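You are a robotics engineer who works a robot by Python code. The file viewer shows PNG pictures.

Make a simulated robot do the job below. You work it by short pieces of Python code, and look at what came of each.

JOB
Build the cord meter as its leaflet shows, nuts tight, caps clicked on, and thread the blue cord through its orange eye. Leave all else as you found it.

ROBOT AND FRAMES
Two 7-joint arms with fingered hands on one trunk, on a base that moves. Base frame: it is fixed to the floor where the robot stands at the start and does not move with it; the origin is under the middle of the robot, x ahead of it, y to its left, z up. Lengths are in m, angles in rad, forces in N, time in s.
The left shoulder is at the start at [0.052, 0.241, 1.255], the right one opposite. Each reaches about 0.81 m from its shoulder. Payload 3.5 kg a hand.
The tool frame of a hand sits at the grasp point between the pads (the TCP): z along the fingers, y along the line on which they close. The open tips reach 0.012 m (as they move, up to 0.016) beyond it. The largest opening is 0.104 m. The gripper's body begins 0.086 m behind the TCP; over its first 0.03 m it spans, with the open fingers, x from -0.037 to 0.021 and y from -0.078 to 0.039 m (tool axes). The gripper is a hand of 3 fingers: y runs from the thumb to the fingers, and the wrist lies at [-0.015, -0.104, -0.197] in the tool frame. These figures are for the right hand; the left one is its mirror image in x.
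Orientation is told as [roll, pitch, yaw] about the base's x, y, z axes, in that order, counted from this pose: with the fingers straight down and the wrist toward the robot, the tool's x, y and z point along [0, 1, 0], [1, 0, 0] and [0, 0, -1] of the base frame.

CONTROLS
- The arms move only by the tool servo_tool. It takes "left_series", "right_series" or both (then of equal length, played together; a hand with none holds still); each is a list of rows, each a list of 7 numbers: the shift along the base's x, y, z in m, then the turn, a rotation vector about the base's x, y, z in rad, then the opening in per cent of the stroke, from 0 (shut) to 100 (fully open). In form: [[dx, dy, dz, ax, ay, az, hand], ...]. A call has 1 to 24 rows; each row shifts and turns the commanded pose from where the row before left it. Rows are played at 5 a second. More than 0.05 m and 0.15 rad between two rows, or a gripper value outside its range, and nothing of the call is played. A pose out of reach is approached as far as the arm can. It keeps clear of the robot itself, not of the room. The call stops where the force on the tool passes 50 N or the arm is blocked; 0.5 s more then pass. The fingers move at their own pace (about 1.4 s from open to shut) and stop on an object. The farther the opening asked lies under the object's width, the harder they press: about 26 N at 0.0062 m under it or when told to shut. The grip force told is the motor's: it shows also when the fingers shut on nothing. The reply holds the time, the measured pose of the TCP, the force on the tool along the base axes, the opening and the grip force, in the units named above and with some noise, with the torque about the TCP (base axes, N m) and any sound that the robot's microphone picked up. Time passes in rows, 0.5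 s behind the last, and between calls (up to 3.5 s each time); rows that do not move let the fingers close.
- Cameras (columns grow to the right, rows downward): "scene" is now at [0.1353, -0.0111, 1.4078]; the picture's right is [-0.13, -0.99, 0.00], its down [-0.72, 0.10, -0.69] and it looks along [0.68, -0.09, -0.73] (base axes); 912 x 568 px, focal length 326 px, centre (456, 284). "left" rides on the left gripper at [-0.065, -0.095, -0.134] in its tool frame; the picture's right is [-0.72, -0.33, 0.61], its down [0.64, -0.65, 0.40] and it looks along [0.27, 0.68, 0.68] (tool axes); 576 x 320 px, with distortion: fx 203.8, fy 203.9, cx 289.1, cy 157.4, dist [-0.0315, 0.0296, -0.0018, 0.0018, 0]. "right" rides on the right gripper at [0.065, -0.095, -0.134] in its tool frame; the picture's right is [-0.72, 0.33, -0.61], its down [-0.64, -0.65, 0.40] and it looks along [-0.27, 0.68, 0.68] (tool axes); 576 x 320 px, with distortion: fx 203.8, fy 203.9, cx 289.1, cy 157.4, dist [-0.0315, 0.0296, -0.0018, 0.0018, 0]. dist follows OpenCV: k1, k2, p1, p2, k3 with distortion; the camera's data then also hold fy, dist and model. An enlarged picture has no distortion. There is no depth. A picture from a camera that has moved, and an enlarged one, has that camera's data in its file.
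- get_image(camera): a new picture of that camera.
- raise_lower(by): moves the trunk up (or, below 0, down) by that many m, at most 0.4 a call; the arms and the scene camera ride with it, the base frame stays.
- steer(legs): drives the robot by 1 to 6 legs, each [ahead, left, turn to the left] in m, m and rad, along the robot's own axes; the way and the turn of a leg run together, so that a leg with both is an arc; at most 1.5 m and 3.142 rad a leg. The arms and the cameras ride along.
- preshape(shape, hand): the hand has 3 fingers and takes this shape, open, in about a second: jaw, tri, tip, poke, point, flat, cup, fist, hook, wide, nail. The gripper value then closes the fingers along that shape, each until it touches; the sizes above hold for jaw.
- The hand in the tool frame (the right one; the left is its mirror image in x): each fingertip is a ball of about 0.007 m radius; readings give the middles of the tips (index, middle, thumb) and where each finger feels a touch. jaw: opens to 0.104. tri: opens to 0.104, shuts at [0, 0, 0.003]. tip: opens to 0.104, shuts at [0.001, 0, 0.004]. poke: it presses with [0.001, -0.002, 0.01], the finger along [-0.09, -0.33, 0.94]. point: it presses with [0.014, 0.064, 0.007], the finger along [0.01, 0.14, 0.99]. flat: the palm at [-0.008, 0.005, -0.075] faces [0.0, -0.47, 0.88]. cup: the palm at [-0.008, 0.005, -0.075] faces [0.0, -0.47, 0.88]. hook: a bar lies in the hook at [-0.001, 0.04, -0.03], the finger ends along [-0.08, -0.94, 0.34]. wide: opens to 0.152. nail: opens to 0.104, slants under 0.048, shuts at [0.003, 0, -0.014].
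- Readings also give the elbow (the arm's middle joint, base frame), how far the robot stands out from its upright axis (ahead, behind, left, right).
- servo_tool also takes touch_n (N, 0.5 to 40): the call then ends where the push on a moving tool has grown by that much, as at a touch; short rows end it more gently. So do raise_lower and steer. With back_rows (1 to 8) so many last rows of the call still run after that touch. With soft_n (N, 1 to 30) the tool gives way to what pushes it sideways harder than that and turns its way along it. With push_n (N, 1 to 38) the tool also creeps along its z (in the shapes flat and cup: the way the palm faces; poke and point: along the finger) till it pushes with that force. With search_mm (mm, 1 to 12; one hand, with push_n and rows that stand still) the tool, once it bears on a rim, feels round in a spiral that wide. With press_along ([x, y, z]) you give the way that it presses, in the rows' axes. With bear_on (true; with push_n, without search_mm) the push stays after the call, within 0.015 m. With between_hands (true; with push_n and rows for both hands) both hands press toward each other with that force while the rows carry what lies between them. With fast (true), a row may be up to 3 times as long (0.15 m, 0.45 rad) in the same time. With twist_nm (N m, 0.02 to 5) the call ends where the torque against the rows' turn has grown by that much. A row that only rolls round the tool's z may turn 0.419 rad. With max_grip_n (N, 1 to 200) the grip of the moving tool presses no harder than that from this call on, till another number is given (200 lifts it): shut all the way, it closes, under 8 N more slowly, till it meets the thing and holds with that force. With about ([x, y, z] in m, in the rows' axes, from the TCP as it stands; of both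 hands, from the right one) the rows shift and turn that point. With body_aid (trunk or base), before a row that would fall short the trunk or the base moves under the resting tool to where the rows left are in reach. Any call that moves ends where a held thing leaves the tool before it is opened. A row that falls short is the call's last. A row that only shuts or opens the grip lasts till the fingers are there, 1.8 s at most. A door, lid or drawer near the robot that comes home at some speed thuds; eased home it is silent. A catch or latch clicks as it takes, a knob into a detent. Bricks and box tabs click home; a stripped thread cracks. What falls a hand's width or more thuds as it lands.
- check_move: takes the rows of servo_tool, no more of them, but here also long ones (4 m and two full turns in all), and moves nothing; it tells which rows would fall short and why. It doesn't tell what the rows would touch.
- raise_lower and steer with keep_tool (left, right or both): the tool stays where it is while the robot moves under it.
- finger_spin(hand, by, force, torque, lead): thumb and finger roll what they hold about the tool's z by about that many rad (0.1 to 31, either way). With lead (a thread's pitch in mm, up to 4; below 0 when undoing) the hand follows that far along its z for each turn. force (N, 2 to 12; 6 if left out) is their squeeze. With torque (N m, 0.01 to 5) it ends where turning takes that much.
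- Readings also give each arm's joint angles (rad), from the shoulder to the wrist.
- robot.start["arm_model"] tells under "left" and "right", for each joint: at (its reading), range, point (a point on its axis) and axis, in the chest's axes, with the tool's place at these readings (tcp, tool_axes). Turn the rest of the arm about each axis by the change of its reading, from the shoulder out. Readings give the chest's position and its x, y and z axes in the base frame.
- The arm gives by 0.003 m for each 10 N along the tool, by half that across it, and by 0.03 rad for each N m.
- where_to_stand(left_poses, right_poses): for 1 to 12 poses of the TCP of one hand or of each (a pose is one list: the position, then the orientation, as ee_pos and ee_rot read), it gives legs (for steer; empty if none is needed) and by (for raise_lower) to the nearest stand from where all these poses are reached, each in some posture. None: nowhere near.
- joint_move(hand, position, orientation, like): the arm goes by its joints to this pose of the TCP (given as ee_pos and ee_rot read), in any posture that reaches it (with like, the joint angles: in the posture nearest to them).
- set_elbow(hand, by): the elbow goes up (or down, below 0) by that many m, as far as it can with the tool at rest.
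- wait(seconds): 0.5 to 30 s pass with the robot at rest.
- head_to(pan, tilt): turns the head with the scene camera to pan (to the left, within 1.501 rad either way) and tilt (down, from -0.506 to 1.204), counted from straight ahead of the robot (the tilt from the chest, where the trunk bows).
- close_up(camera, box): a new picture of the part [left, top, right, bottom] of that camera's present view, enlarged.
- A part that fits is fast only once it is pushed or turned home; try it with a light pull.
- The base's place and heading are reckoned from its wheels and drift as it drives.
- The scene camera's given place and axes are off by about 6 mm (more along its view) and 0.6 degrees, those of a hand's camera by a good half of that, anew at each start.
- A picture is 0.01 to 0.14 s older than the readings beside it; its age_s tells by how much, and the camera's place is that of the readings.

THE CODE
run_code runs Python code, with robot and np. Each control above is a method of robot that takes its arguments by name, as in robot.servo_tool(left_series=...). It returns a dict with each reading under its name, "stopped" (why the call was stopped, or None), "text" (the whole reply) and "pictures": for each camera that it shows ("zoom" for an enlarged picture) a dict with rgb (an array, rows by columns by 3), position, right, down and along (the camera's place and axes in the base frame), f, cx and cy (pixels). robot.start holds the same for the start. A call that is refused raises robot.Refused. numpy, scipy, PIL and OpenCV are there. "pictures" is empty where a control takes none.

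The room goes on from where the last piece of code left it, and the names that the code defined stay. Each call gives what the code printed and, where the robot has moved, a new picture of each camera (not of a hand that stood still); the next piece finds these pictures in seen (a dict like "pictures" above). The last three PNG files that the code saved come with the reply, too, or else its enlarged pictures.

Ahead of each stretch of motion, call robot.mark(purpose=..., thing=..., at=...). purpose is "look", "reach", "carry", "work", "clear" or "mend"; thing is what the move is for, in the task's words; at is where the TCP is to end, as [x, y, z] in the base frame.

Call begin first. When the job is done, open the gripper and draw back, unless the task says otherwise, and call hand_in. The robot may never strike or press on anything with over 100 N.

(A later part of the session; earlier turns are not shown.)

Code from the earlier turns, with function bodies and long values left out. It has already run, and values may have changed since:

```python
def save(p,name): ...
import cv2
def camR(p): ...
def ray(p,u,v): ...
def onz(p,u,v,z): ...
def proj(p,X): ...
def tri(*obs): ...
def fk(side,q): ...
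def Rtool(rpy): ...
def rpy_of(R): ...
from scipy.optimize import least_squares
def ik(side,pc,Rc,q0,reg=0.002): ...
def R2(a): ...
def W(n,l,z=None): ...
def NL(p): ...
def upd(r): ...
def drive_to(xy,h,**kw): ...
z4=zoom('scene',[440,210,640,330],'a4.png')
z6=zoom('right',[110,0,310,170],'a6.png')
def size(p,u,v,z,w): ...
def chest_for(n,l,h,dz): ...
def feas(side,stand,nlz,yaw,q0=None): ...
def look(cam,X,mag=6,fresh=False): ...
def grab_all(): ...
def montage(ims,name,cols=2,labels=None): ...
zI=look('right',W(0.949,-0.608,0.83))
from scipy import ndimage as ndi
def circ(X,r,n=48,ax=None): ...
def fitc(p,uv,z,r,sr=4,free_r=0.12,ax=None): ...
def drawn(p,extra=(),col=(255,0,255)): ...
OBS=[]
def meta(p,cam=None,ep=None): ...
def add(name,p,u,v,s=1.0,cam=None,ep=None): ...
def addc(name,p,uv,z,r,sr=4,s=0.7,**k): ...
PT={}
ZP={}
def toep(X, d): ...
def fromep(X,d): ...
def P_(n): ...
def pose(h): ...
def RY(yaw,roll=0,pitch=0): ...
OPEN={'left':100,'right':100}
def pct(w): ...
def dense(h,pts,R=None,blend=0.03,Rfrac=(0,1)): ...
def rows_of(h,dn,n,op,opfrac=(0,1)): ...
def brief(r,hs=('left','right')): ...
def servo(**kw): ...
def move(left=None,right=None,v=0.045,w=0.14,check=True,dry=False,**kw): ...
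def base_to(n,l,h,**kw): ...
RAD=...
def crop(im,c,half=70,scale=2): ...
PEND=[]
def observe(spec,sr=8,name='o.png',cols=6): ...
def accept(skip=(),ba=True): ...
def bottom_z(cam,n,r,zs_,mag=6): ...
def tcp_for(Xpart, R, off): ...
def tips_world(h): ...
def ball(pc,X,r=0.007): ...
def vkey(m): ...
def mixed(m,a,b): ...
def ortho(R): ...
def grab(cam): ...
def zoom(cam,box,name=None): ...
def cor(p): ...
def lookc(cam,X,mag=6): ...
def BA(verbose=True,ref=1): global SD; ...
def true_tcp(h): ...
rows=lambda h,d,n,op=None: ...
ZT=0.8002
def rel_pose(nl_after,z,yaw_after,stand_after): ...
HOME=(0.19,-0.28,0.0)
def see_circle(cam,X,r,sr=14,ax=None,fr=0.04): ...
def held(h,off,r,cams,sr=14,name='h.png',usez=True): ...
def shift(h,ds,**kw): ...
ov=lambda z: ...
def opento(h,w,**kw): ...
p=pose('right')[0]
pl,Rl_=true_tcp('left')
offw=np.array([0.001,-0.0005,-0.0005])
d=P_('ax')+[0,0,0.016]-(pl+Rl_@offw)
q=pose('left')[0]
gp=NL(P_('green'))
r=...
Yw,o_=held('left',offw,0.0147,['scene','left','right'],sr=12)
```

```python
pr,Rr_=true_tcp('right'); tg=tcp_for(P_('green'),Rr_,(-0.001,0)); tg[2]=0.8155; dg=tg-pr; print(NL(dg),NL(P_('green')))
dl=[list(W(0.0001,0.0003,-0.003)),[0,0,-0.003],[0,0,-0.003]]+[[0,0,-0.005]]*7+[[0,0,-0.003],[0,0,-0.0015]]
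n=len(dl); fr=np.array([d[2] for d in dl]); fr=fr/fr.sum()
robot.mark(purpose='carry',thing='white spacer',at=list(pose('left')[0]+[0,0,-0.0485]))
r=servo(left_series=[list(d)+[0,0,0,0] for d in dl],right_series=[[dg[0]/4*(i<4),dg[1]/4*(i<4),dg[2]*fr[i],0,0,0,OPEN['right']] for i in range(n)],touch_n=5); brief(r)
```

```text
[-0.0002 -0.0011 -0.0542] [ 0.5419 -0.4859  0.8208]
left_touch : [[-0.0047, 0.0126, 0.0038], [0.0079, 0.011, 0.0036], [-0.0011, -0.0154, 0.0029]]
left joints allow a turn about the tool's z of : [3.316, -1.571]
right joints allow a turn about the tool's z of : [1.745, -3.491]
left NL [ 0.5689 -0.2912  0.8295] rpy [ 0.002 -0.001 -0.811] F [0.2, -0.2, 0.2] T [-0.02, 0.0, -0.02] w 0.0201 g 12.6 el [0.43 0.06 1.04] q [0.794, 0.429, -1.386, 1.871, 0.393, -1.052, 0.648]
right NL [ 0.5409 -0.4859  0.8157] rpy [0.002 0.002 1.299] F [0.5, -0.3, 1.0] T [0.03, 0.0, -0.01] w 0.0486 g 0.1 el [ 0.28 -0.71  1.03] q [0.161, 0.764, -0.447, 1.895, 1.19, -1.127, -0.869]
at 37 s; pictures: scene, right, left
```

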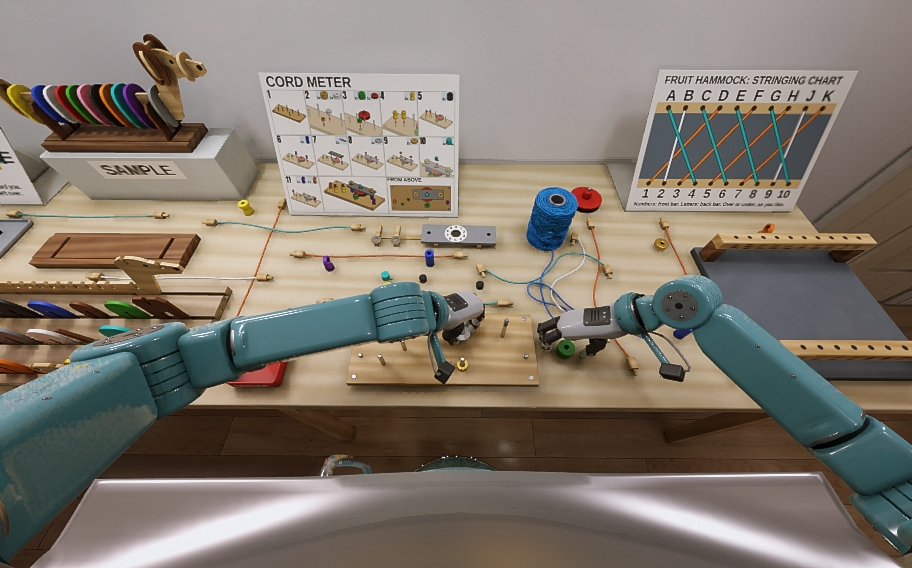

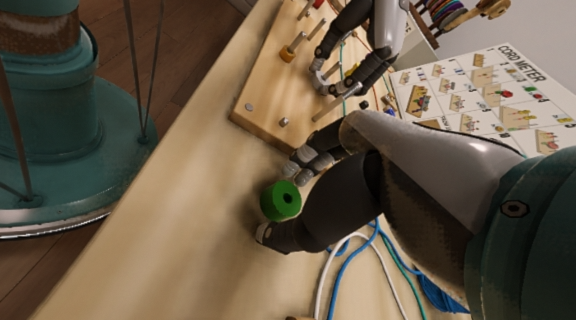

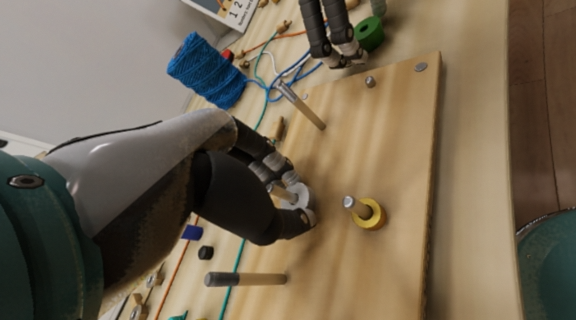

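```python
def retire(n):
    OBS[:]=[(o[0]+'_0',)+o[1:] if o[0]==n else o for o in OBS]; PT[n+'_0']=PT.pop(n)
    if n in ZP: ZP[n+'_0']=ZP.pop(n)
robot.mark(purpose='reach',thing='green roller',at=list(pose('right')[0]))
r=servo(left_series=[[0,0,0,0,0,0,pct(0.042)],[0,0,0,0,0,0,pct(0.042)],[0,0,0.012,0,0,0,pct(0.042)],[0,0,0.025,0,0,0,pct(0.042)]],right_series=[[0,0,0,0,0,0,0]]*4,max_grip_n=12); brief(r,['right'])
grab('scene'); grab('right')
retire('green')
Yg,offg=held('right',(-0.001,0,0.8155-0.8208),0.0157,['scene','right'],sr=16)
```

```text
right_touch : [[0.006, 0.0154, 0.004], [-0.0079, 0.0145, 0.0033], [0.0005, -0.0149, 0.0029]]
left joints allow a turn about the tool's z of : [3.491, -1.396]
right joints allow a turn about the tool's z of : [1.745, -3.491]
right NL [ 0.5411 -0.4856  0.8155] rpy [0.002 0.002 1.299] F [-0.1, -0.7, 0.4] T [0.01, 0.03, 0.01] w 0.0231 g 9.2 el [ 0.28 -0.71  1.03] q [0.161, 0.763, -0.447, 1.895, 1.19, -1.127, -0.871]
scene on z: NL [ 0.5418 -0.4846  0.8218] tool [-0.0003  0.0011 -0.0053] r 0.0156
right on z: NL [ 0.5418 -0.486   0.8218] tool [-0.0007 -0.0003 -0.0053] r 0.01545
tri NL [ 0.5426 -0.4852  0.8203] tool [-0.0012  0.0007 -0.0039] [0.0002, 0.0002]
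at 40 s; pictures: scene, right, left, h.png
```

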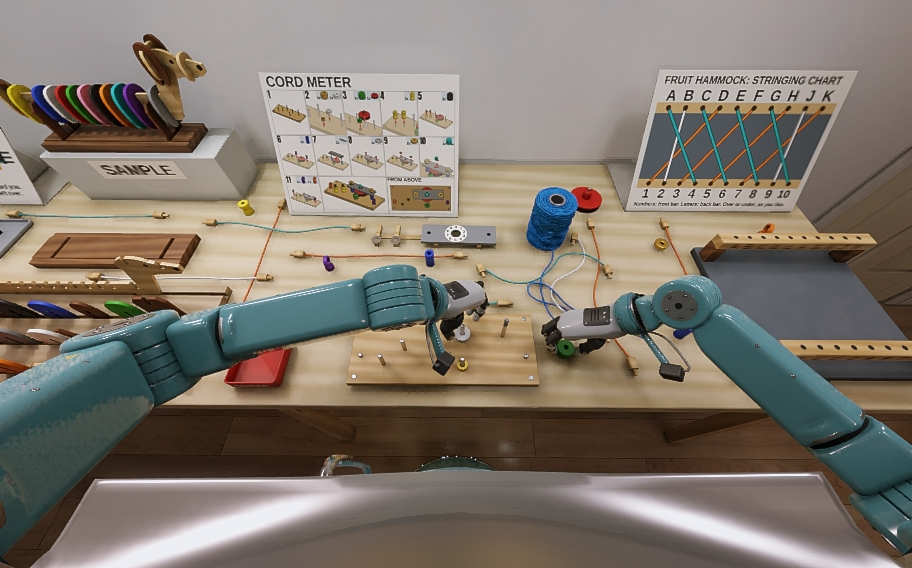

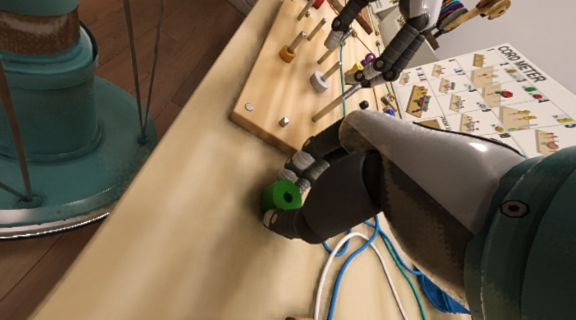

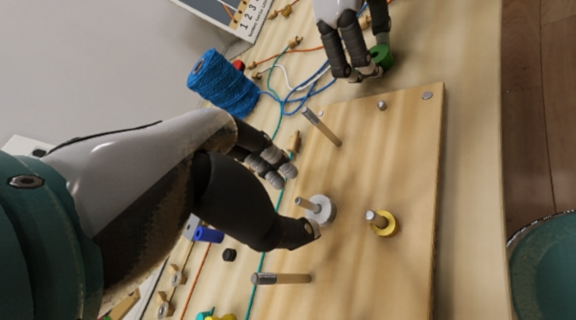

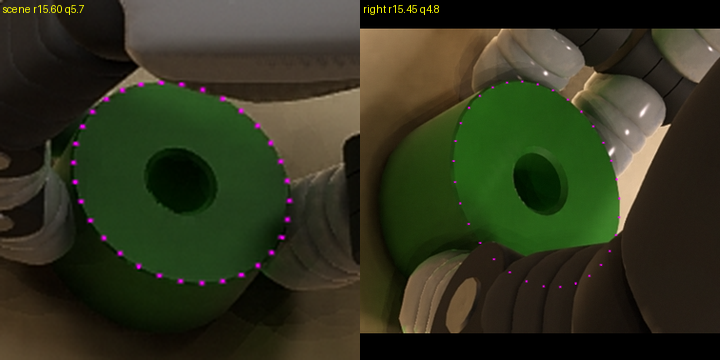

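```python
p=pose('right')[0]; d=P_('g')+[0,0,0.020+0.004]-Yg; q=pose('left')[0]
robot.mark(purpose='carry',thing='green roller',at=list(p+d))
r=move(right=dict(pts=[p+[0,0,0.06],p+d+W(-0.003,-0.06,0.014),p+d+[0,0,0.012],p+d],blend=0.04),
       left=dict(pts=[q+[0,0,0.06],W(0.63,-0.11,0.93)],blend=0.03))
def hover_check(h,off,r_,peg,cams,lm,sr=12):
    observe(lm,sr=10)
    good=[k for k,o in enumerate(PEND) if True]
    return
observe({'scene':['y1','y2','eL','scrFL','scrFR'],'right':['y1'],'left':['ax','sL','y2','y1','eL']},sr=8)
```

```text
right_touch : [[0.0058, 0.0148, 0.0039], [-0.0073, 0.0136, 0.0028], [0.0012, -0.0136, 0.0029]]
left joints allow a turn about the tool's z of : [3.316, -2.443]
right joints allow a turn about the tool's z of : [0.873, -3.491]
left NL [ 0.6312 -0.1089  0.9305] rpy [ 0.002 -0.003 -0.811] F [-0.6, -1.2, -0.1] T [0.01, 0.01, 0.02] w 0.0393 g 0.0 el [0.4  0.2  1.14] q [0.949, 0.97, -1.159, 2.046, 1.002, -0.935, 0.234]
right NL [ 0.5073 -0.2887  0.8752] rpy [0.002 0.004 1.299] F [1.0, -0.8, 0.2] T [0.02, 0.02, -0.01] w 0.0237 g 8.6 el [ 0.33 -0.6   0.98] q [0.354, 0.358, -0.792, 2.105, 0.686, -1.382, -0.309]
at 42 s; pictures: scene, right, left, o.png
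```

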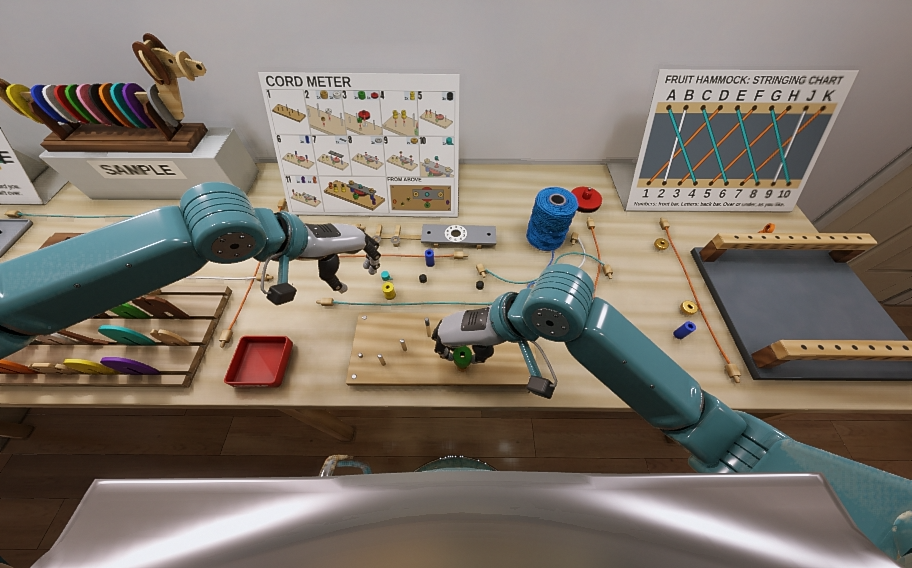

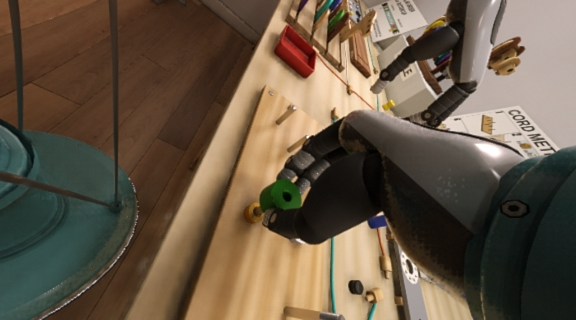

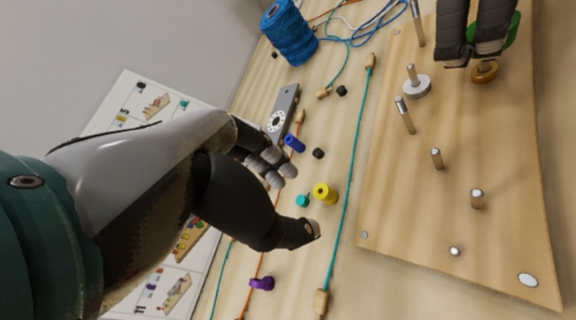

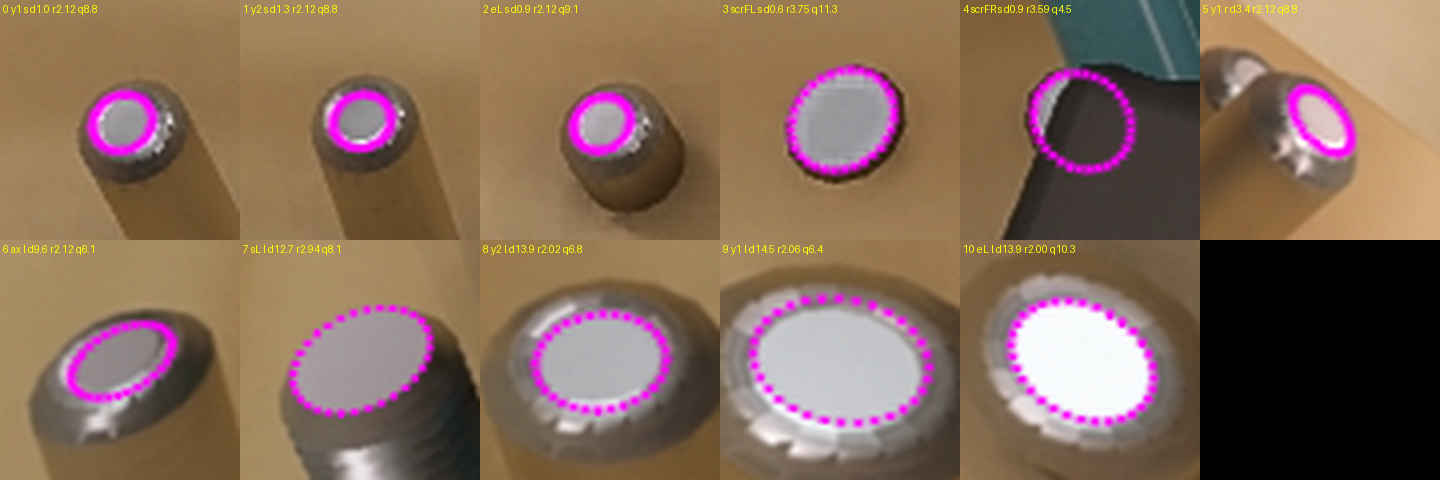

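```python
accept(skip=(4,9))
Yg,o_=held('right',offg,0.0157,['right','scene'],sr=12)
print('err',NL(P_('g')-Yg))
```

```text
ep 3 [ 0.84 -2.85 -0.04 -0.02 -0.01 -7.53] rms mm 0.17 worst [('g', 'right', 0.4), ('eR', 'scene', 0.32), ('y1', 'scene', 0.32)]
right on z: NL [ 0.5086 -0.2886  0.8797] tool [-0.0009  0.001  -0.0039] r 0.01568
scene on z: NL [ 0.5088 -0.2895  0.8797] tool [-0.0014  0.0002 -0.0039] r 0.01571
tri NL [ 0.5081 -0.2893  0.8808] tool [-0.0007  0.0002 -0.005 ] [0.0003, 0.0003]
err [ 0.0009 -0.0007 -0.0238]
at 42 s; pictures: h.png
```

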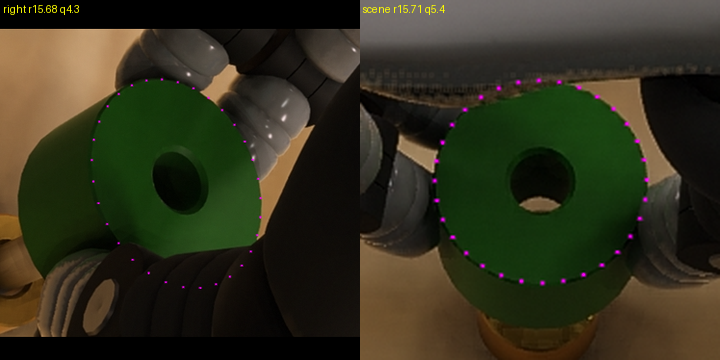

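```python
def slide(h,corr,depth,touch=5,first=0.009,**kw):
    op=OPEN[h]; rr=[[corr[0],corr[1],-0.0015,0,0,0,op]]
    k=max(1,int(round((first-0.0015)/0.003))); rr+=rows(h,[0,0,-(first-0.0015)],k)
    rest=depth-first-0.002
    if rest>0: rr+=rows(h,[0,0,-rest],int(np.ceil(rest/0.005)))
    rr+=rows(h,[0,0,-0.002],1)
    z0=pose(h)[0][2]; r=servo(**{h+'_series':rr},touch_n=touch,**kw); brief(r,[h]); print('went down',round(z0-pose(h)[0][2],4),'of',depth); return r
robot.mark(purpose='carry',thing='green roller',at=list(pose('right')[0]+[0,0,-0.032]))
r=slide('right',W(0.0007,-0.0006),0.032)
grab_all()
zw=lookc('scene',W(0.949,-0.61,0.82),6); save(zw,'a1.png')
```

```text
right_touch : [[0.0059, 0.0149, 0.0046], [-0.0074, 0.0141, 0.0029], [0.0006, -0.0134, 0.0032]]
right joints allow a turn about the tool's z of : [1.047, -3.491]
right NL [ 0.5076 -0.2909  0.8439] rpy [0.002 0.002 1.299] F [-0.3, 0.4, -0.1] T [-0.01, 0.02, 0.02] w 0.0237 g 8.6 el [ 0.32 -0.6   0.98] q [0.318, 0.368, -0.81, 2.028, 0.67, -1.283, -0.365]
went down 0.0313 of 0.032
at 44 s; pictures: scene, right, a1.png
```

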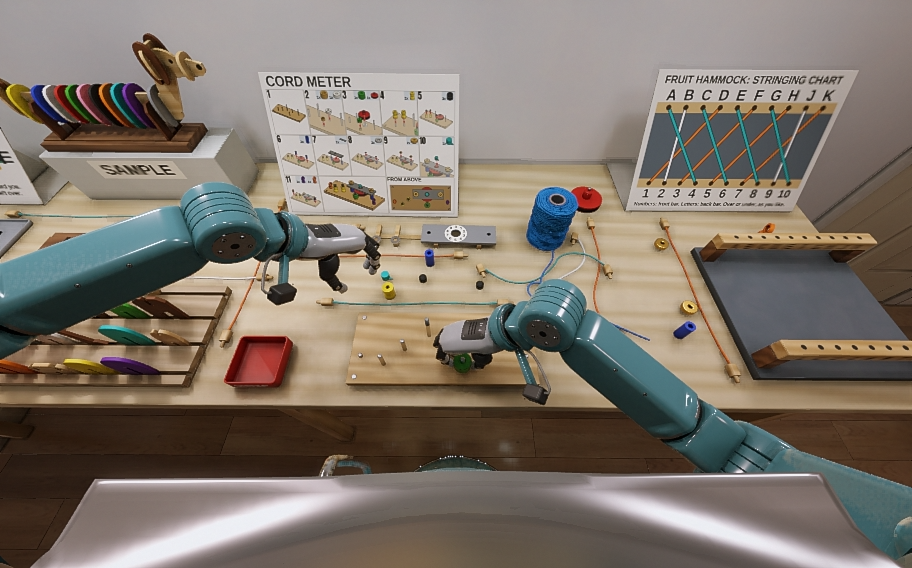

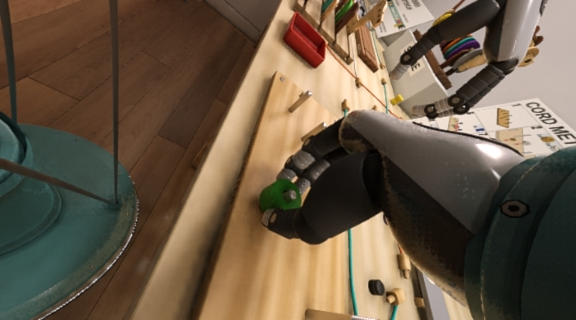

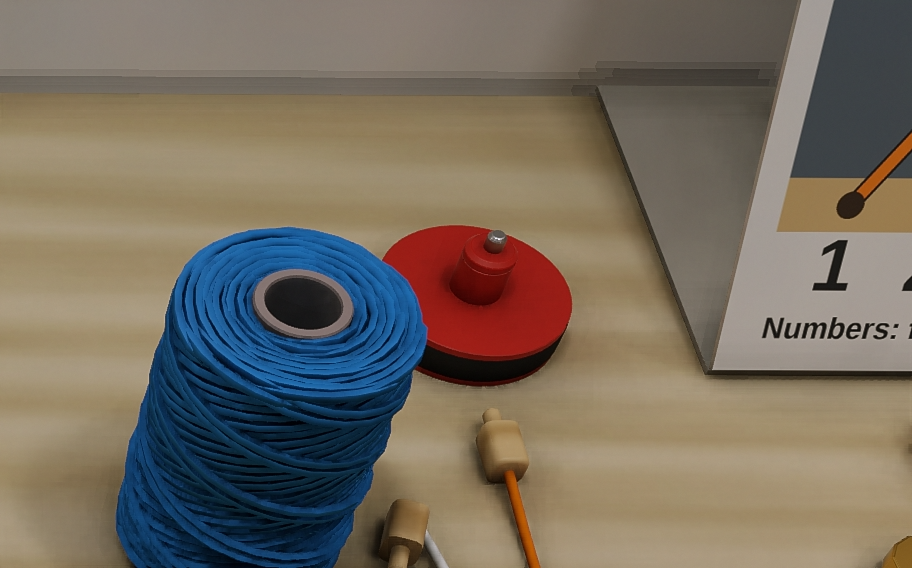

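```python
z6['cam']='right'; z6['ep']=1
X,e=tri((cor(z4),505,246),(cor(z6),352,185)); print('spool top',NL(X),e)
X,e=tri((cor(z4),651,189),(cor(zI),317,148)); print('pin top',NL(X),e)
X,e=tri((cor(z4),638,228),(cor(zI),272,182)); print('disc top',NL(X),e)
c,rr,q=fitc(cor(zw),(476,292),0.818,0.04,6); print(NL(onz(cor(zw),*c,0.818)),rr)
p=pose('right')[0]
robot.mark(purpose='clear',thing='green roller',at=list(p+[0,0,0.04]))
r=servo(right_series=[[0,0,0,0,0,0,pct(0.044)],[0,0,0.012,0,0,0,pct(0.044)],[0,0,0.028,0,0,0,pct(0.044)]])
robot.mark(purpose='reach',thing='red wheel',at=list(W(0.94,-0.61,0.885)))
r=move(right=dict(pts=[W(0.52,-0.31,0.94),W(0.74,-0.55,0.97)],R=RY(0.45),op=pct(0.04),blend=0.05))
WH=(0.225,-0.30,0.36)
r=base_to(*WH,keep_tool='both')
```

```text
spool top [ 0.8254 -0.4893  0.9242] [0.0008, 0.0008]
pin top [ 0.9494 -0.6118  0.8479] [0.0001, 0.0001]
disc top [ 0.943  -0.6098  0.8236] [0.0002, 0.0002]
[ 0.9483 -0.6186  0.818 ] 0.04025620947079277
right joints allow a turn about the tool's z of : [2.967, -1.571]
right NL [ 0.7386 -0.5498  0.9713] rpy [ 0.003 -0.001  0.447] F [-0.7, 0.0, 0.1] T [-0.01, -0.04, 0.02] w 0.0405 g 0.0 el [ 0.4  -0.67  1.05] q [0.665, 0.541, -0.251, 1.674, 0.778, -1.443, -0.124]
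base [ 0.2226 -0.3003] 0.373 t 52.9
left NL [ 0.6296 -0.1082  0.9302] rpy [ 0.002  0.003 -0.809] F [0.1, 0.5, -0.3] T [0.02, -0.04, -0.02] w 0.0393 g 0.1 el [0.35 0.16 1.12] q [1.087, 0.562, -1.269, 1.803, 1.121, -1.007, -0.037]
right NL [ 0.7401 -0.5487  0.9698] rpy [0.005 0.    0.457] F [1.3, -0.4, -0.3] T [0.01, 0.01, 0.0] w 0.0405 g 0.0 el [ 0.42 -0.71  1.04] q [-0.101, 0.745, 0.447, 2.169, 0.881, -1.452, 0.049]
at 53 s; pictures: scene, right
```

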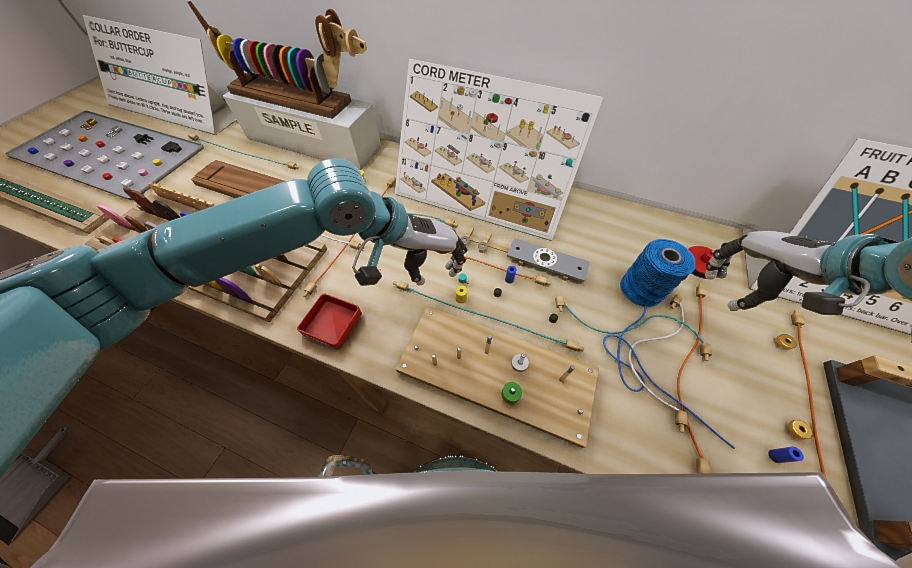

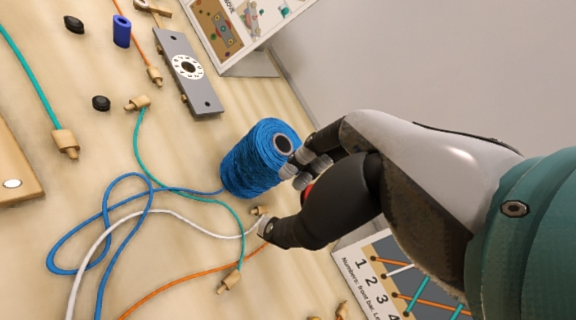

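```python
observe({'scene':['y1','y2','g','ax','sL','scrFL','scrFR','scrBR'],'right':['plL','plC','plR','blue1','scrBR'],'left':['y2','eL','scrFL','sL','ax']},sr=16)
```

```text
at 53 s; pictures: o.png
```

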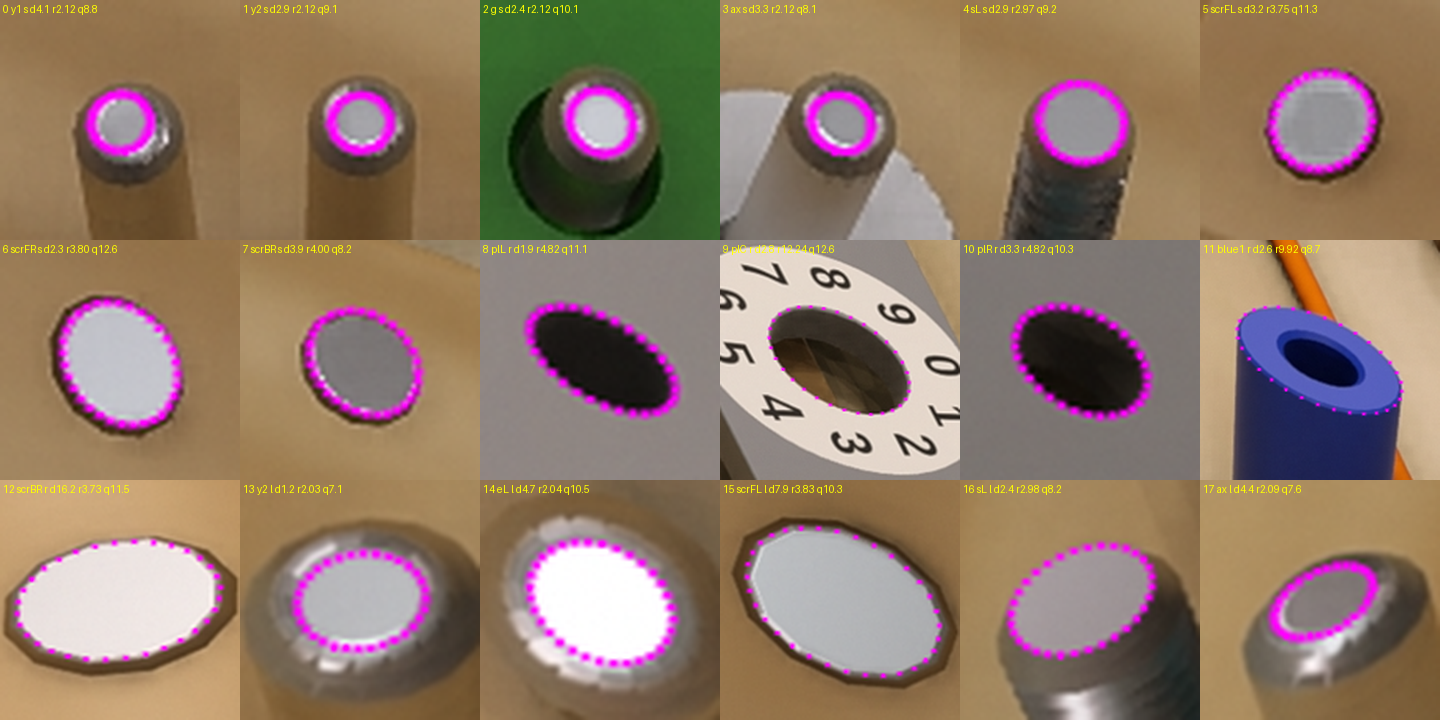

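```python
accept()
PT['wheel']=W(0.9494,-0.6125,0.8479); wp=NL(P_('wheel')); yp=NL(P_('yel1')); print(wp,yp)
robot.mark(purpose='reach',thing='red wheel',at=list(W(wp[0],wp[1],0.885)))
r=move(right=dict(pts=[W(0.88,-0.61,0.96),W(wp[0]-0.003,wp[1],0.885)],R=RY(0.4),blend=0.05),left=dict(pts=[W(yp[0],yp[1],0.875)],op=pct(0.04)))
grab_all()
za=lookc('right',P_('wheel')-[0,0,0.02],2.5); zb=lookc('left',P_('yel1')-[0,0,.012],3); zs2=lookc('scene',P_('wheel'),6); zc3b=lookc('right',W(0.948,-0.53,0.812),6)
montage([za,zb,drawn(zs2).crop((168,124,744,444)),zc3b],'a1.png')
```

```text
ep 4 [ 1.09 -2.32  0.06 -0.01 -0.01 -3.57] rms mm 0.15 worst [('y1', 'scene', 0.4), ('ax', 'scene', 0.26), ('scrBR', 'scene', 0.23)]
[ 0.9487 -0.6164  0.848 ] [ 0.6725 -0.1405  0.8327]
left joints allow a turn about the tool's z of : [1.222, -2.269]
right joints allow a turn about the tool's z of : [1.745, -0.349]
left NL [ 0.6729 -0.1406  0.8753] rpy [ 0.002  0.003 -0.809] F [0.4, -0.1, -0.1] T [0.01, 0.02, 0.0] w 0.0394 g 0.1 el [0.38 0.11 1.1 ] q [1.047, 0.36, -1.311, 1.499, 1.084, -0.908, -0.138]
right NL [ 0.9452 -0.6162  0.8843] rpy [ 0.002 -0.002  0.399] F [0.3, 0.6, 0.5] T [0.0, 0.0, 0.03] w 0.0404 g 0.0 el [ 0.58 -0.64  1.09] q [0.712, 0.733, -0.012, 0.874, 0.902, -1.052, -0.541]
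at 55 s; pictures: scene, right, left, a1.png
```

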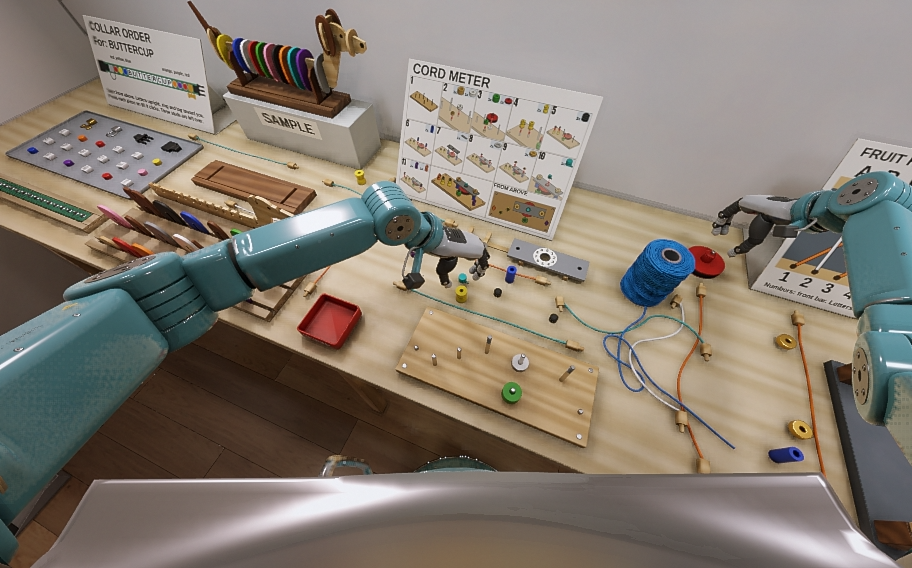

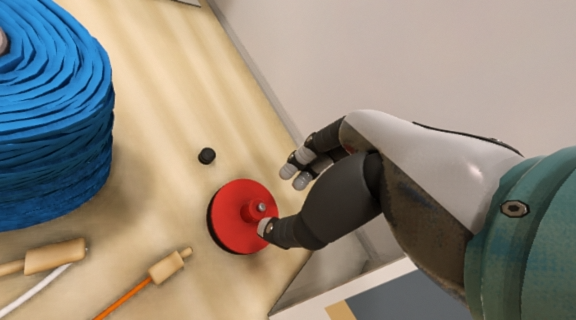

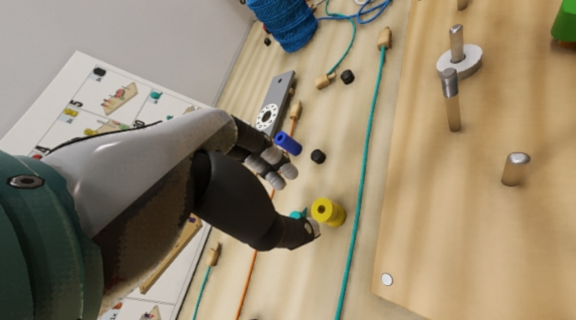

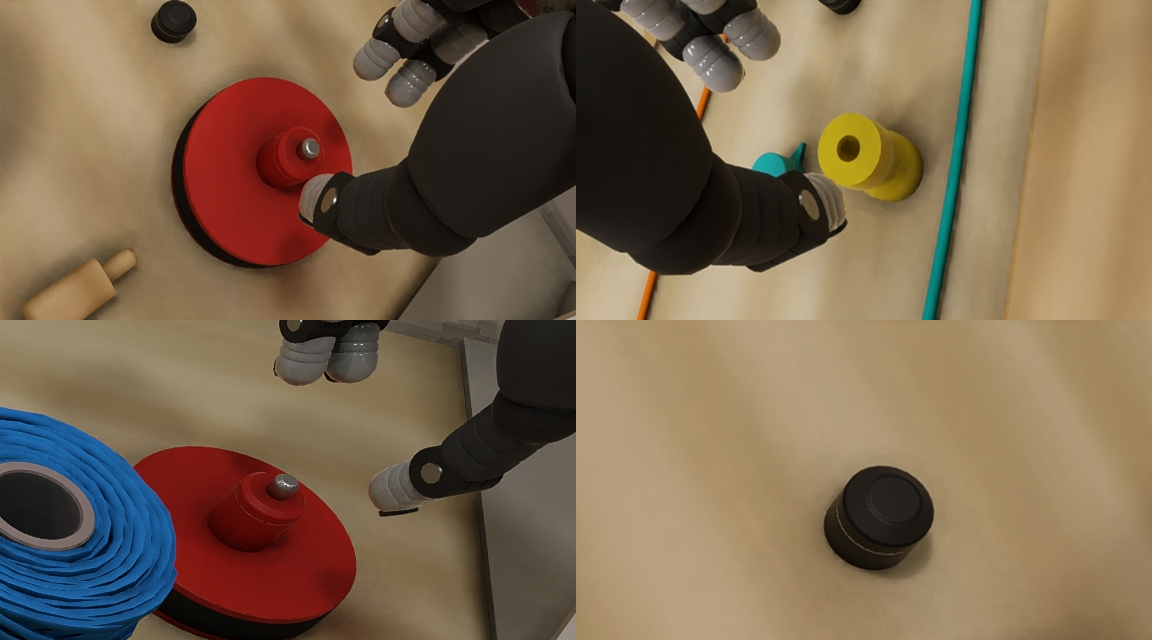

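```python
c1,r1,_=fitc(cor(za),(268,170),0.816,0.04,6); c2,r2,_=fitc(cor(zs2),(168+238,124+210),0.816,0.04,8)
D,e=tri((cor(za),*c1),(cor(zs2),*c2)); print('disc',NL(D),e,r1,r2)
zp=lookc('right',P_('wheel'),6); uv=proj(cor(zp),P_('wheel')); c3,r3,_=fitc(cor(zp),uv,0.848,0.002,12); 
Pn,e=tri((cor(zp),*c3),(cor(zs2),168+287,124+160)); print('pin',NL(Pn),e,r3)
def cyl(z,X,prof): return [proj(cor(z),circ([X[0],X[1],zz],rr,96)) for rr,zz in prof]
prof=[(0.04,D[2]),(0.04,ZT),(0.011,D[2]),(0.011,0.838),(0.004,0.841),(0.002,Pn[2])]
c4,r4,_=fitc(cor(zc3b),(319,177),0.815,0.0055,6); print('cap3',NL(onz(cor(zc3b),*c4,0.815)),r4)
C3=onz(cor(zc3b),*c4,0.815)
zy=lookc('left',P_('yel1')-[0,0,.012],4)
montage([drawn(zp,cyl(zp,D,prof)),drawn(zs2,cyl(zs2,D,prof)).crop((168,124,744,444)),drawn(zc3b,cyl(zc3b,C3,[(.0055,.815),(.009,.8125),(.009,ZT)])),drawn(zy,cyl(zy,P_('yel1'),[(.012,.8325),(.012,.8245),(.009,.8165),(.012,ZT)]))],'a1.png')
```

```text
disc [ 0.9438 -0.6153  0.8224] [0.0012, 0.0012] 0.042702394158876104 0.04041568033483063
pin [ 0.948  -0.6157  0.8485] [0.0, 0.0] 0.0022399874571626
cap3 [ 0.9492 -0.5351  0.815 ] 0.005883329721724986
at 55 s; pictures: a1.png
```

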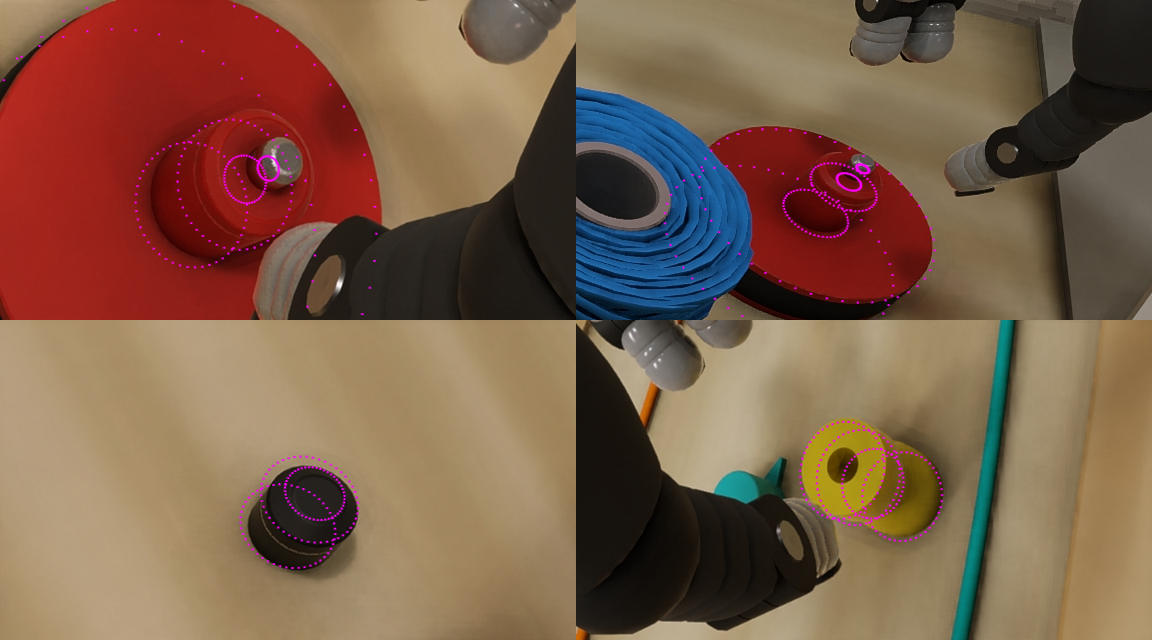

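```python
def edge_pts(mask):
    cs,_=cv2.findContours(mask.astype(np.uint8),cv2.RETR_EXTERNAL,cv2.CHAIN_APPROX_NONE)
    return max(cs,key=len)[:,0].astype(float)
def redmask(z):
    a=np.asarray(z['rgb']).astype(float); return ndi.binary_opening((a[...,0]>2.2*a[...,1])&(a[...,0]>2.0*a[...,2])&(a[...,0]>70),iterations=2)
def fit3d(views,x0,fixr=None,fixz=None):
    data=[]
    for z,pts in views:
        zc=cor(z); H,Wd=z['rgb'].shape[:2]; pts=pts[(pts[:,0]>2)&(pts[:,0]<Wd-3)&(pts[:,1]>2)&(pts[:,1]<H-3)]
        d=(camR(zc).T@np.c_[(pts[:,0]-z['cx'])/z['f'],(pts[:,1]-z['cy'])/z['f'],np.ones(len(pts))].T).T; data.append((zc['position'],d))
    def f(x):
        zz=fixz or x[2]; rr=fixr or x[3]
        return np.concatenate([np.linalg.norm((o+d*((zz-o[2])/d[:,2])[:,None])[:,:2]-x[:2],axis=1)-rr for o,d in data])
    s=least_squares(f,x0,loss='cauchy',f_scale=0.0004,x_scale=1e-3); x=s.x
    if fixz: x[2]=fixz
    if fixr: x[3]=fixr
    return x,np.mean(np.abs(s.fun)<0.0005)
x,inl=fit3d([(za,edge_pts(redmask(za))),(zs2,edge_pts(redmask(zs2)))],np.r_[W(0.948,-0.616),0.817,0.04]); print(NL(x),inl)
D=x[:3]
prof=[(x[3],D[2]),(0.010,D[2]),(0.010,0.838),(0.004,0.844),(0.002,0.850)]
montage([drawn(zp,cyl(zp,D,prof)),drawn(zs2,cyl(zs2,D,prof)).crop((168,124,744,444)),drawn(za,cyl(za,D,prof))],'a1.png')
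```

```text
[ 0.9463 -0.6156  0.821   0.0398] 0.5482115085536547
at 55 s; pictures: a1.png
```

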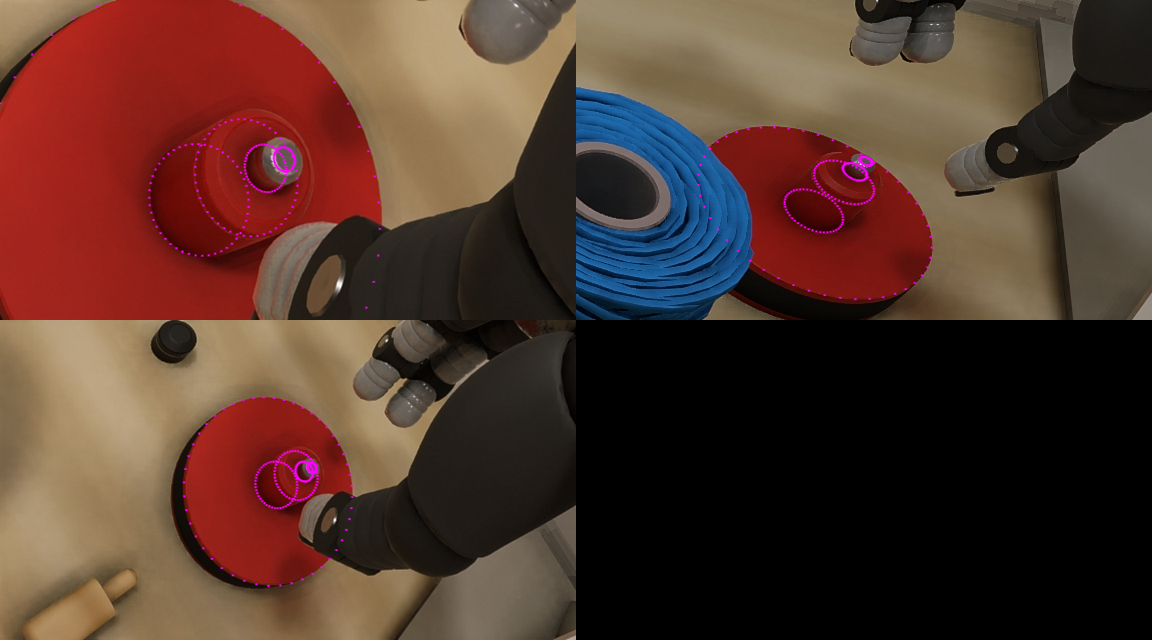

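```python
RAD['cap3']=0.0048
observe({'left':['yel1','blue1','scrBL','y2','sL','ax']},sr=12); 
accept()
pr,Rr_=true_tcp('right'); tg=tcp_for(D,Rr_,(-0.0005,0)); tg[2]=0.8355; dr_=tg-pr
pl,Rl_=true_tcp('left'); tg=tcp_for(P_('yel1'),Rl_,(0.0005,0)); tg[2]=0.8200; dl_=tg-pl; print(NL(dr_),NL(dl_))
p=pose('right')[0]; q=pose('left')[0]
robot.mark(purpose='reach',thing='red wheel',at=list(p+dr_))
r=move(right=dict(pts=[p+[dr_[0],dr_[1],-0.02],p+dr_],op=pct(0.034),blend=0.012),left=dict(pts=[q+[dl_[0],dl_[1],-0.02],q+dl_],op=pct(0.036),blend=0.012),v=0.02)
r=servo(right_series=[[0,0,0,0,0,0,0]]*3,left_series=[[0,0,0,0,0,0,0]]*3,max_grip_n=14); brief(r); print(r['left_fingertips'],r['right_fingertips'])
grab_all(); retire('yel1')
za=lookc('right',D+[0,0,0.01],2.5); zb=lookc('left',P_('yel1_0')-[0,0,.012],3); zs2=lookc('scene',D,6); zs3=lookc('scene',P_('yel1_0'),6)
montage([za,zb,drawn(zs2).crop((168,124,744,444)),drawn(zs3).crop((168,124,744,444))],'a1.png')
```

```text
ep 4 [ 0.98 -2.61  0.07 -0.01 -0.   -3.57] rms mm 0.14 worst [('y1', 'scene', 0.39), ('ax', 'scene', 0.27), ('scrBR', 'scene', 0.22)]
[ 0.0007  0.0009 -0.0497] [-0.0013 -0.0007 -0.0546]
left joints allow a turn about the tool's z of : [1.047, -2.094]
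right joints allow a turn about the tool's z of : [1.571, -0.175]
left NL [ 0.6712 -0.1423  0.8205] rpy [ 0.002  0.003 -0.809] F [0.7, 0.4, 0.2] T [-0.05, -0.03, -0.02] w 0.0357 g 0.0 el [0.38 0.09 1.07] q [0.967, 0.316, -1.335, 1.361, 1.068, -0.799, -0.232]
right NL [ 0.9446 -0.6147  0.8343] rpy [ 0.002 -0.003  0.399] F [-1.0, -0.3, 0.5] T [-0.01, 0.05, -0.03] w 0.0334 g 0.0 el [ 0.58 -0.62  1.09] q [0.749, 0.67, -0.016, 0.67, 0.922, -0.922, -0.682]
left_mean force : [-0.04, -0.08, -0.13]
left_touch : [[-0.0054, 0.0105, 0.0034], [0.009, 0.0105, 0.0038], [0.0009, -0.0096, 0.0034]]
right_mean force : [-0.17, -0.02, 0.08]
right_touch : [[0.0028, 0.008, 0.0027], [-0.0082, 0.0101, 0.0042], [0.0001, -0.0109, 0.0029]]
left joints allow a turn about the tool's z of : [1.047, -2.094]
right joints allow a turn about the tool's z of : [1.571, -0.175]
left NL [ 0.6714 -0.1418  0.8206] rpy [ 0.002  0.003 -0.809] F [-0.1, -0.2, -0.3] T [0.0, -0.02, 0.0] w 0.0163 g 11.5 el [0.38 0.09 1.07] q [0.967, 0.318, -1.335, 1.363, 1.068, -0.799, -0.232]
right NL [ 0.9446 -0.6148  0.8343] rpy [ 0.    -0.003  0.399] F [0.1, -0.2, 0.1] T [0.02, -0.02, -0.01] w 0.0145 g 9.9 el [ 0.58 -0.62  1.09] q [0.749, 0.67, -0.016, 0.672, 0.922, -0.92, -0.682]
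[[-0.006, 0.0164, 0.0043], [0.0112, 0.0155, 0.004], [0.0004, -0.0149, 0.0037]] [[0.0051, 0.0108, 0.004], [-0.0116, 0.0131, 0.0044], [-0.0001, -0.016, 0.0033]]
at 58 s; pictures: scene, right, left, o.png, a1.png
```

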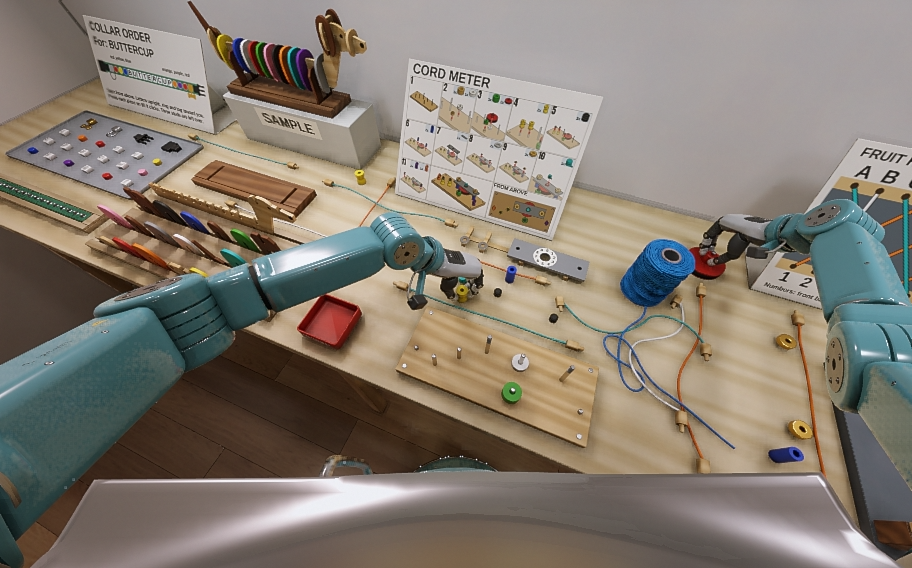

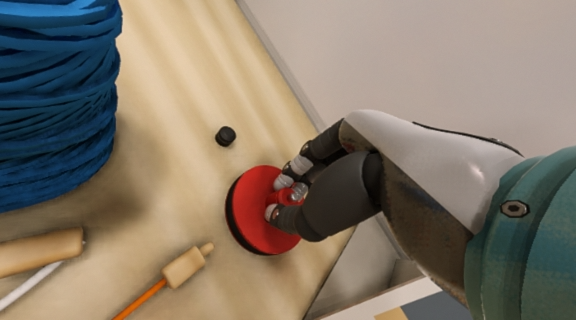

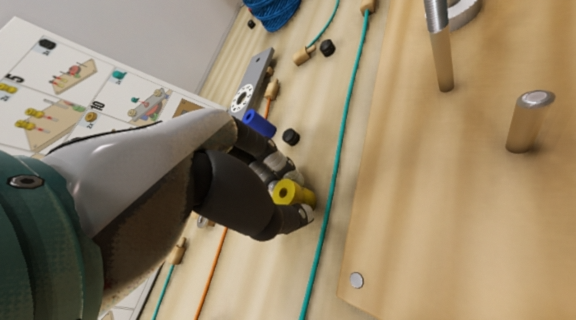

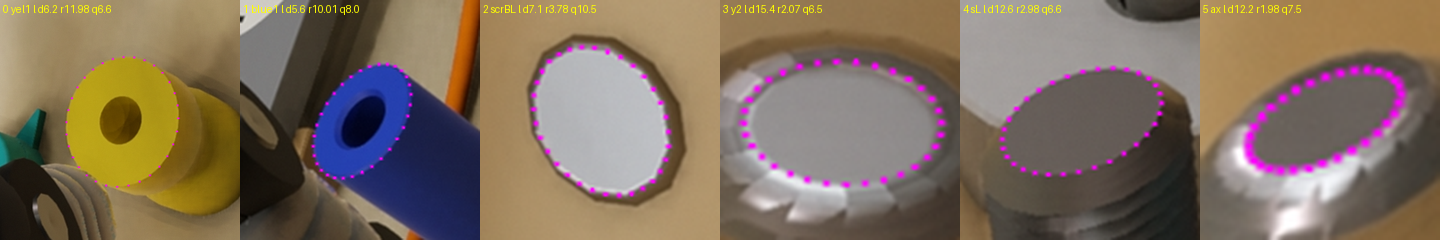

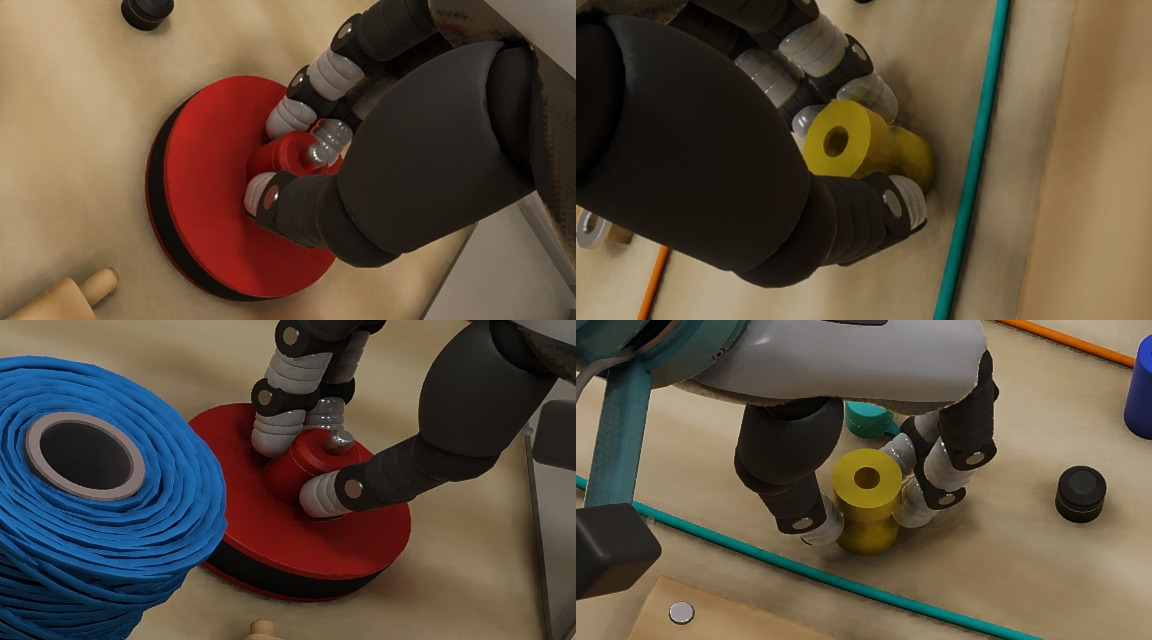

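```python
zc3c=lookc('right',C3,6); save(zc3c,'a1.png')
offwheel=true_tcp('right')[1].T@(D-true_tcp('right')[0]); print(offwheel)
p=pose('right')[0]; q=pose('left')[0]
robot.mark(purpose='carry',thing='red wheel',at=list(W(0.569,-0.291,0.905)))
r=move(right=dict(pts=[p+[0,0,0.07],W(0.80,-0.625,0.95),W(0.68,-0.54,0.96)],R=RY(0.8),Rfrac=(0.4,1),blend=0.05),left=dict(pts=[q+[0,0,0.06],W(0.64,-0.10,0.93)],blend=0.04),v=0.04)
if r['right_width']>0.008:
    r=base_to(*HOME,keep_tool='both')
    observe({'scene':['y1','y2','g','ax','sL','scrFL','scrFR','scrBR'],'right':['sR','ax','scrBR','scrFR','eR'],'left':['y2','eL','scrFL','sL','ax','g']},sr=18)
```

```text
[-0.0014  0.0014  0.0138]
left_touch : [[-0.0046, 0.0117, 0.004], [0.0094, 0.0107, 0.0046], [0.001, -0.0094, 0.0028]]
right_touch : [[0.0039, 0.0081, 0.0034], [-0.0064, 0.01, 0.0046], [0.0011, -0.01, 0.0023]]
left joints allow a turn about the tool's z of : [2.618, -1.745]
right joints allow a turn about the tool's z of : [1.222, -3.491]
left NL [ 0.6391 -0.0978  0.9293] rpy [ 0.004  0.003 -0.809] F [0.8, 0.0, 0.0] T [0.01, 0.0, 0.01] w 0.0147 g 14.3 el [0.35 0.15 1.12] q [1.093, 0.555, -1.255, 1.752, 1.154, -1.004, -0.091]
right NL [ 0.679  -0.5391  0.9601] rpy [-0.005  0.002  0.8  ] F [-0.1, -0.1, -0.6] T [0.02, -0.02, -0.04] w 0.013 g 13.8 el [ 0.38 -0.73  1.05] q [-0.321, 0.742, 0.576, 2.264, 1.131, -1.396, -0.271]
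base [ 0.1896 -0.2817] -0.01 t 64.5
left_touch : [[-0.0041, 0.0108, 0.0038], [0.0096, 0.0107, 0.0039], [0.0013, -0.0095, 0.0025]]
right_touch : [[0.0036, 0.0089, 0.0024], [-0.0082, 0.0102, 0.0031], [0.0012, -0.0101, 0.0023]]
left NL [ 0.641  -0.1025  0.9302] rpy [-0.001 -0.001 -0.819] F [0.0, -0.3, 0.5] T [-0.02, 0.0, 0.01] w 0.0147 g 13.8 el [0.4  0.2  1.14] q [0.96, 0.99, -1.166, 2.009, 1.052, -0.908, 0.175]
right NL [ 0.6784 -0.5426  0.9609] rpy [-0.001  0.001  0.796] F [0.1, 0.2, -1.2] T [0.0, -0.02, 0.01] w 0.0124 g 13.9 el [ 0.37 -0.71  1.05] q [0.532, 0.668, -0.246, 1.82, 1.056, -1.433, -0.374]
scrFR right out of view
at 65 s; pictures: scene, right, left, a1.png, o.png
```

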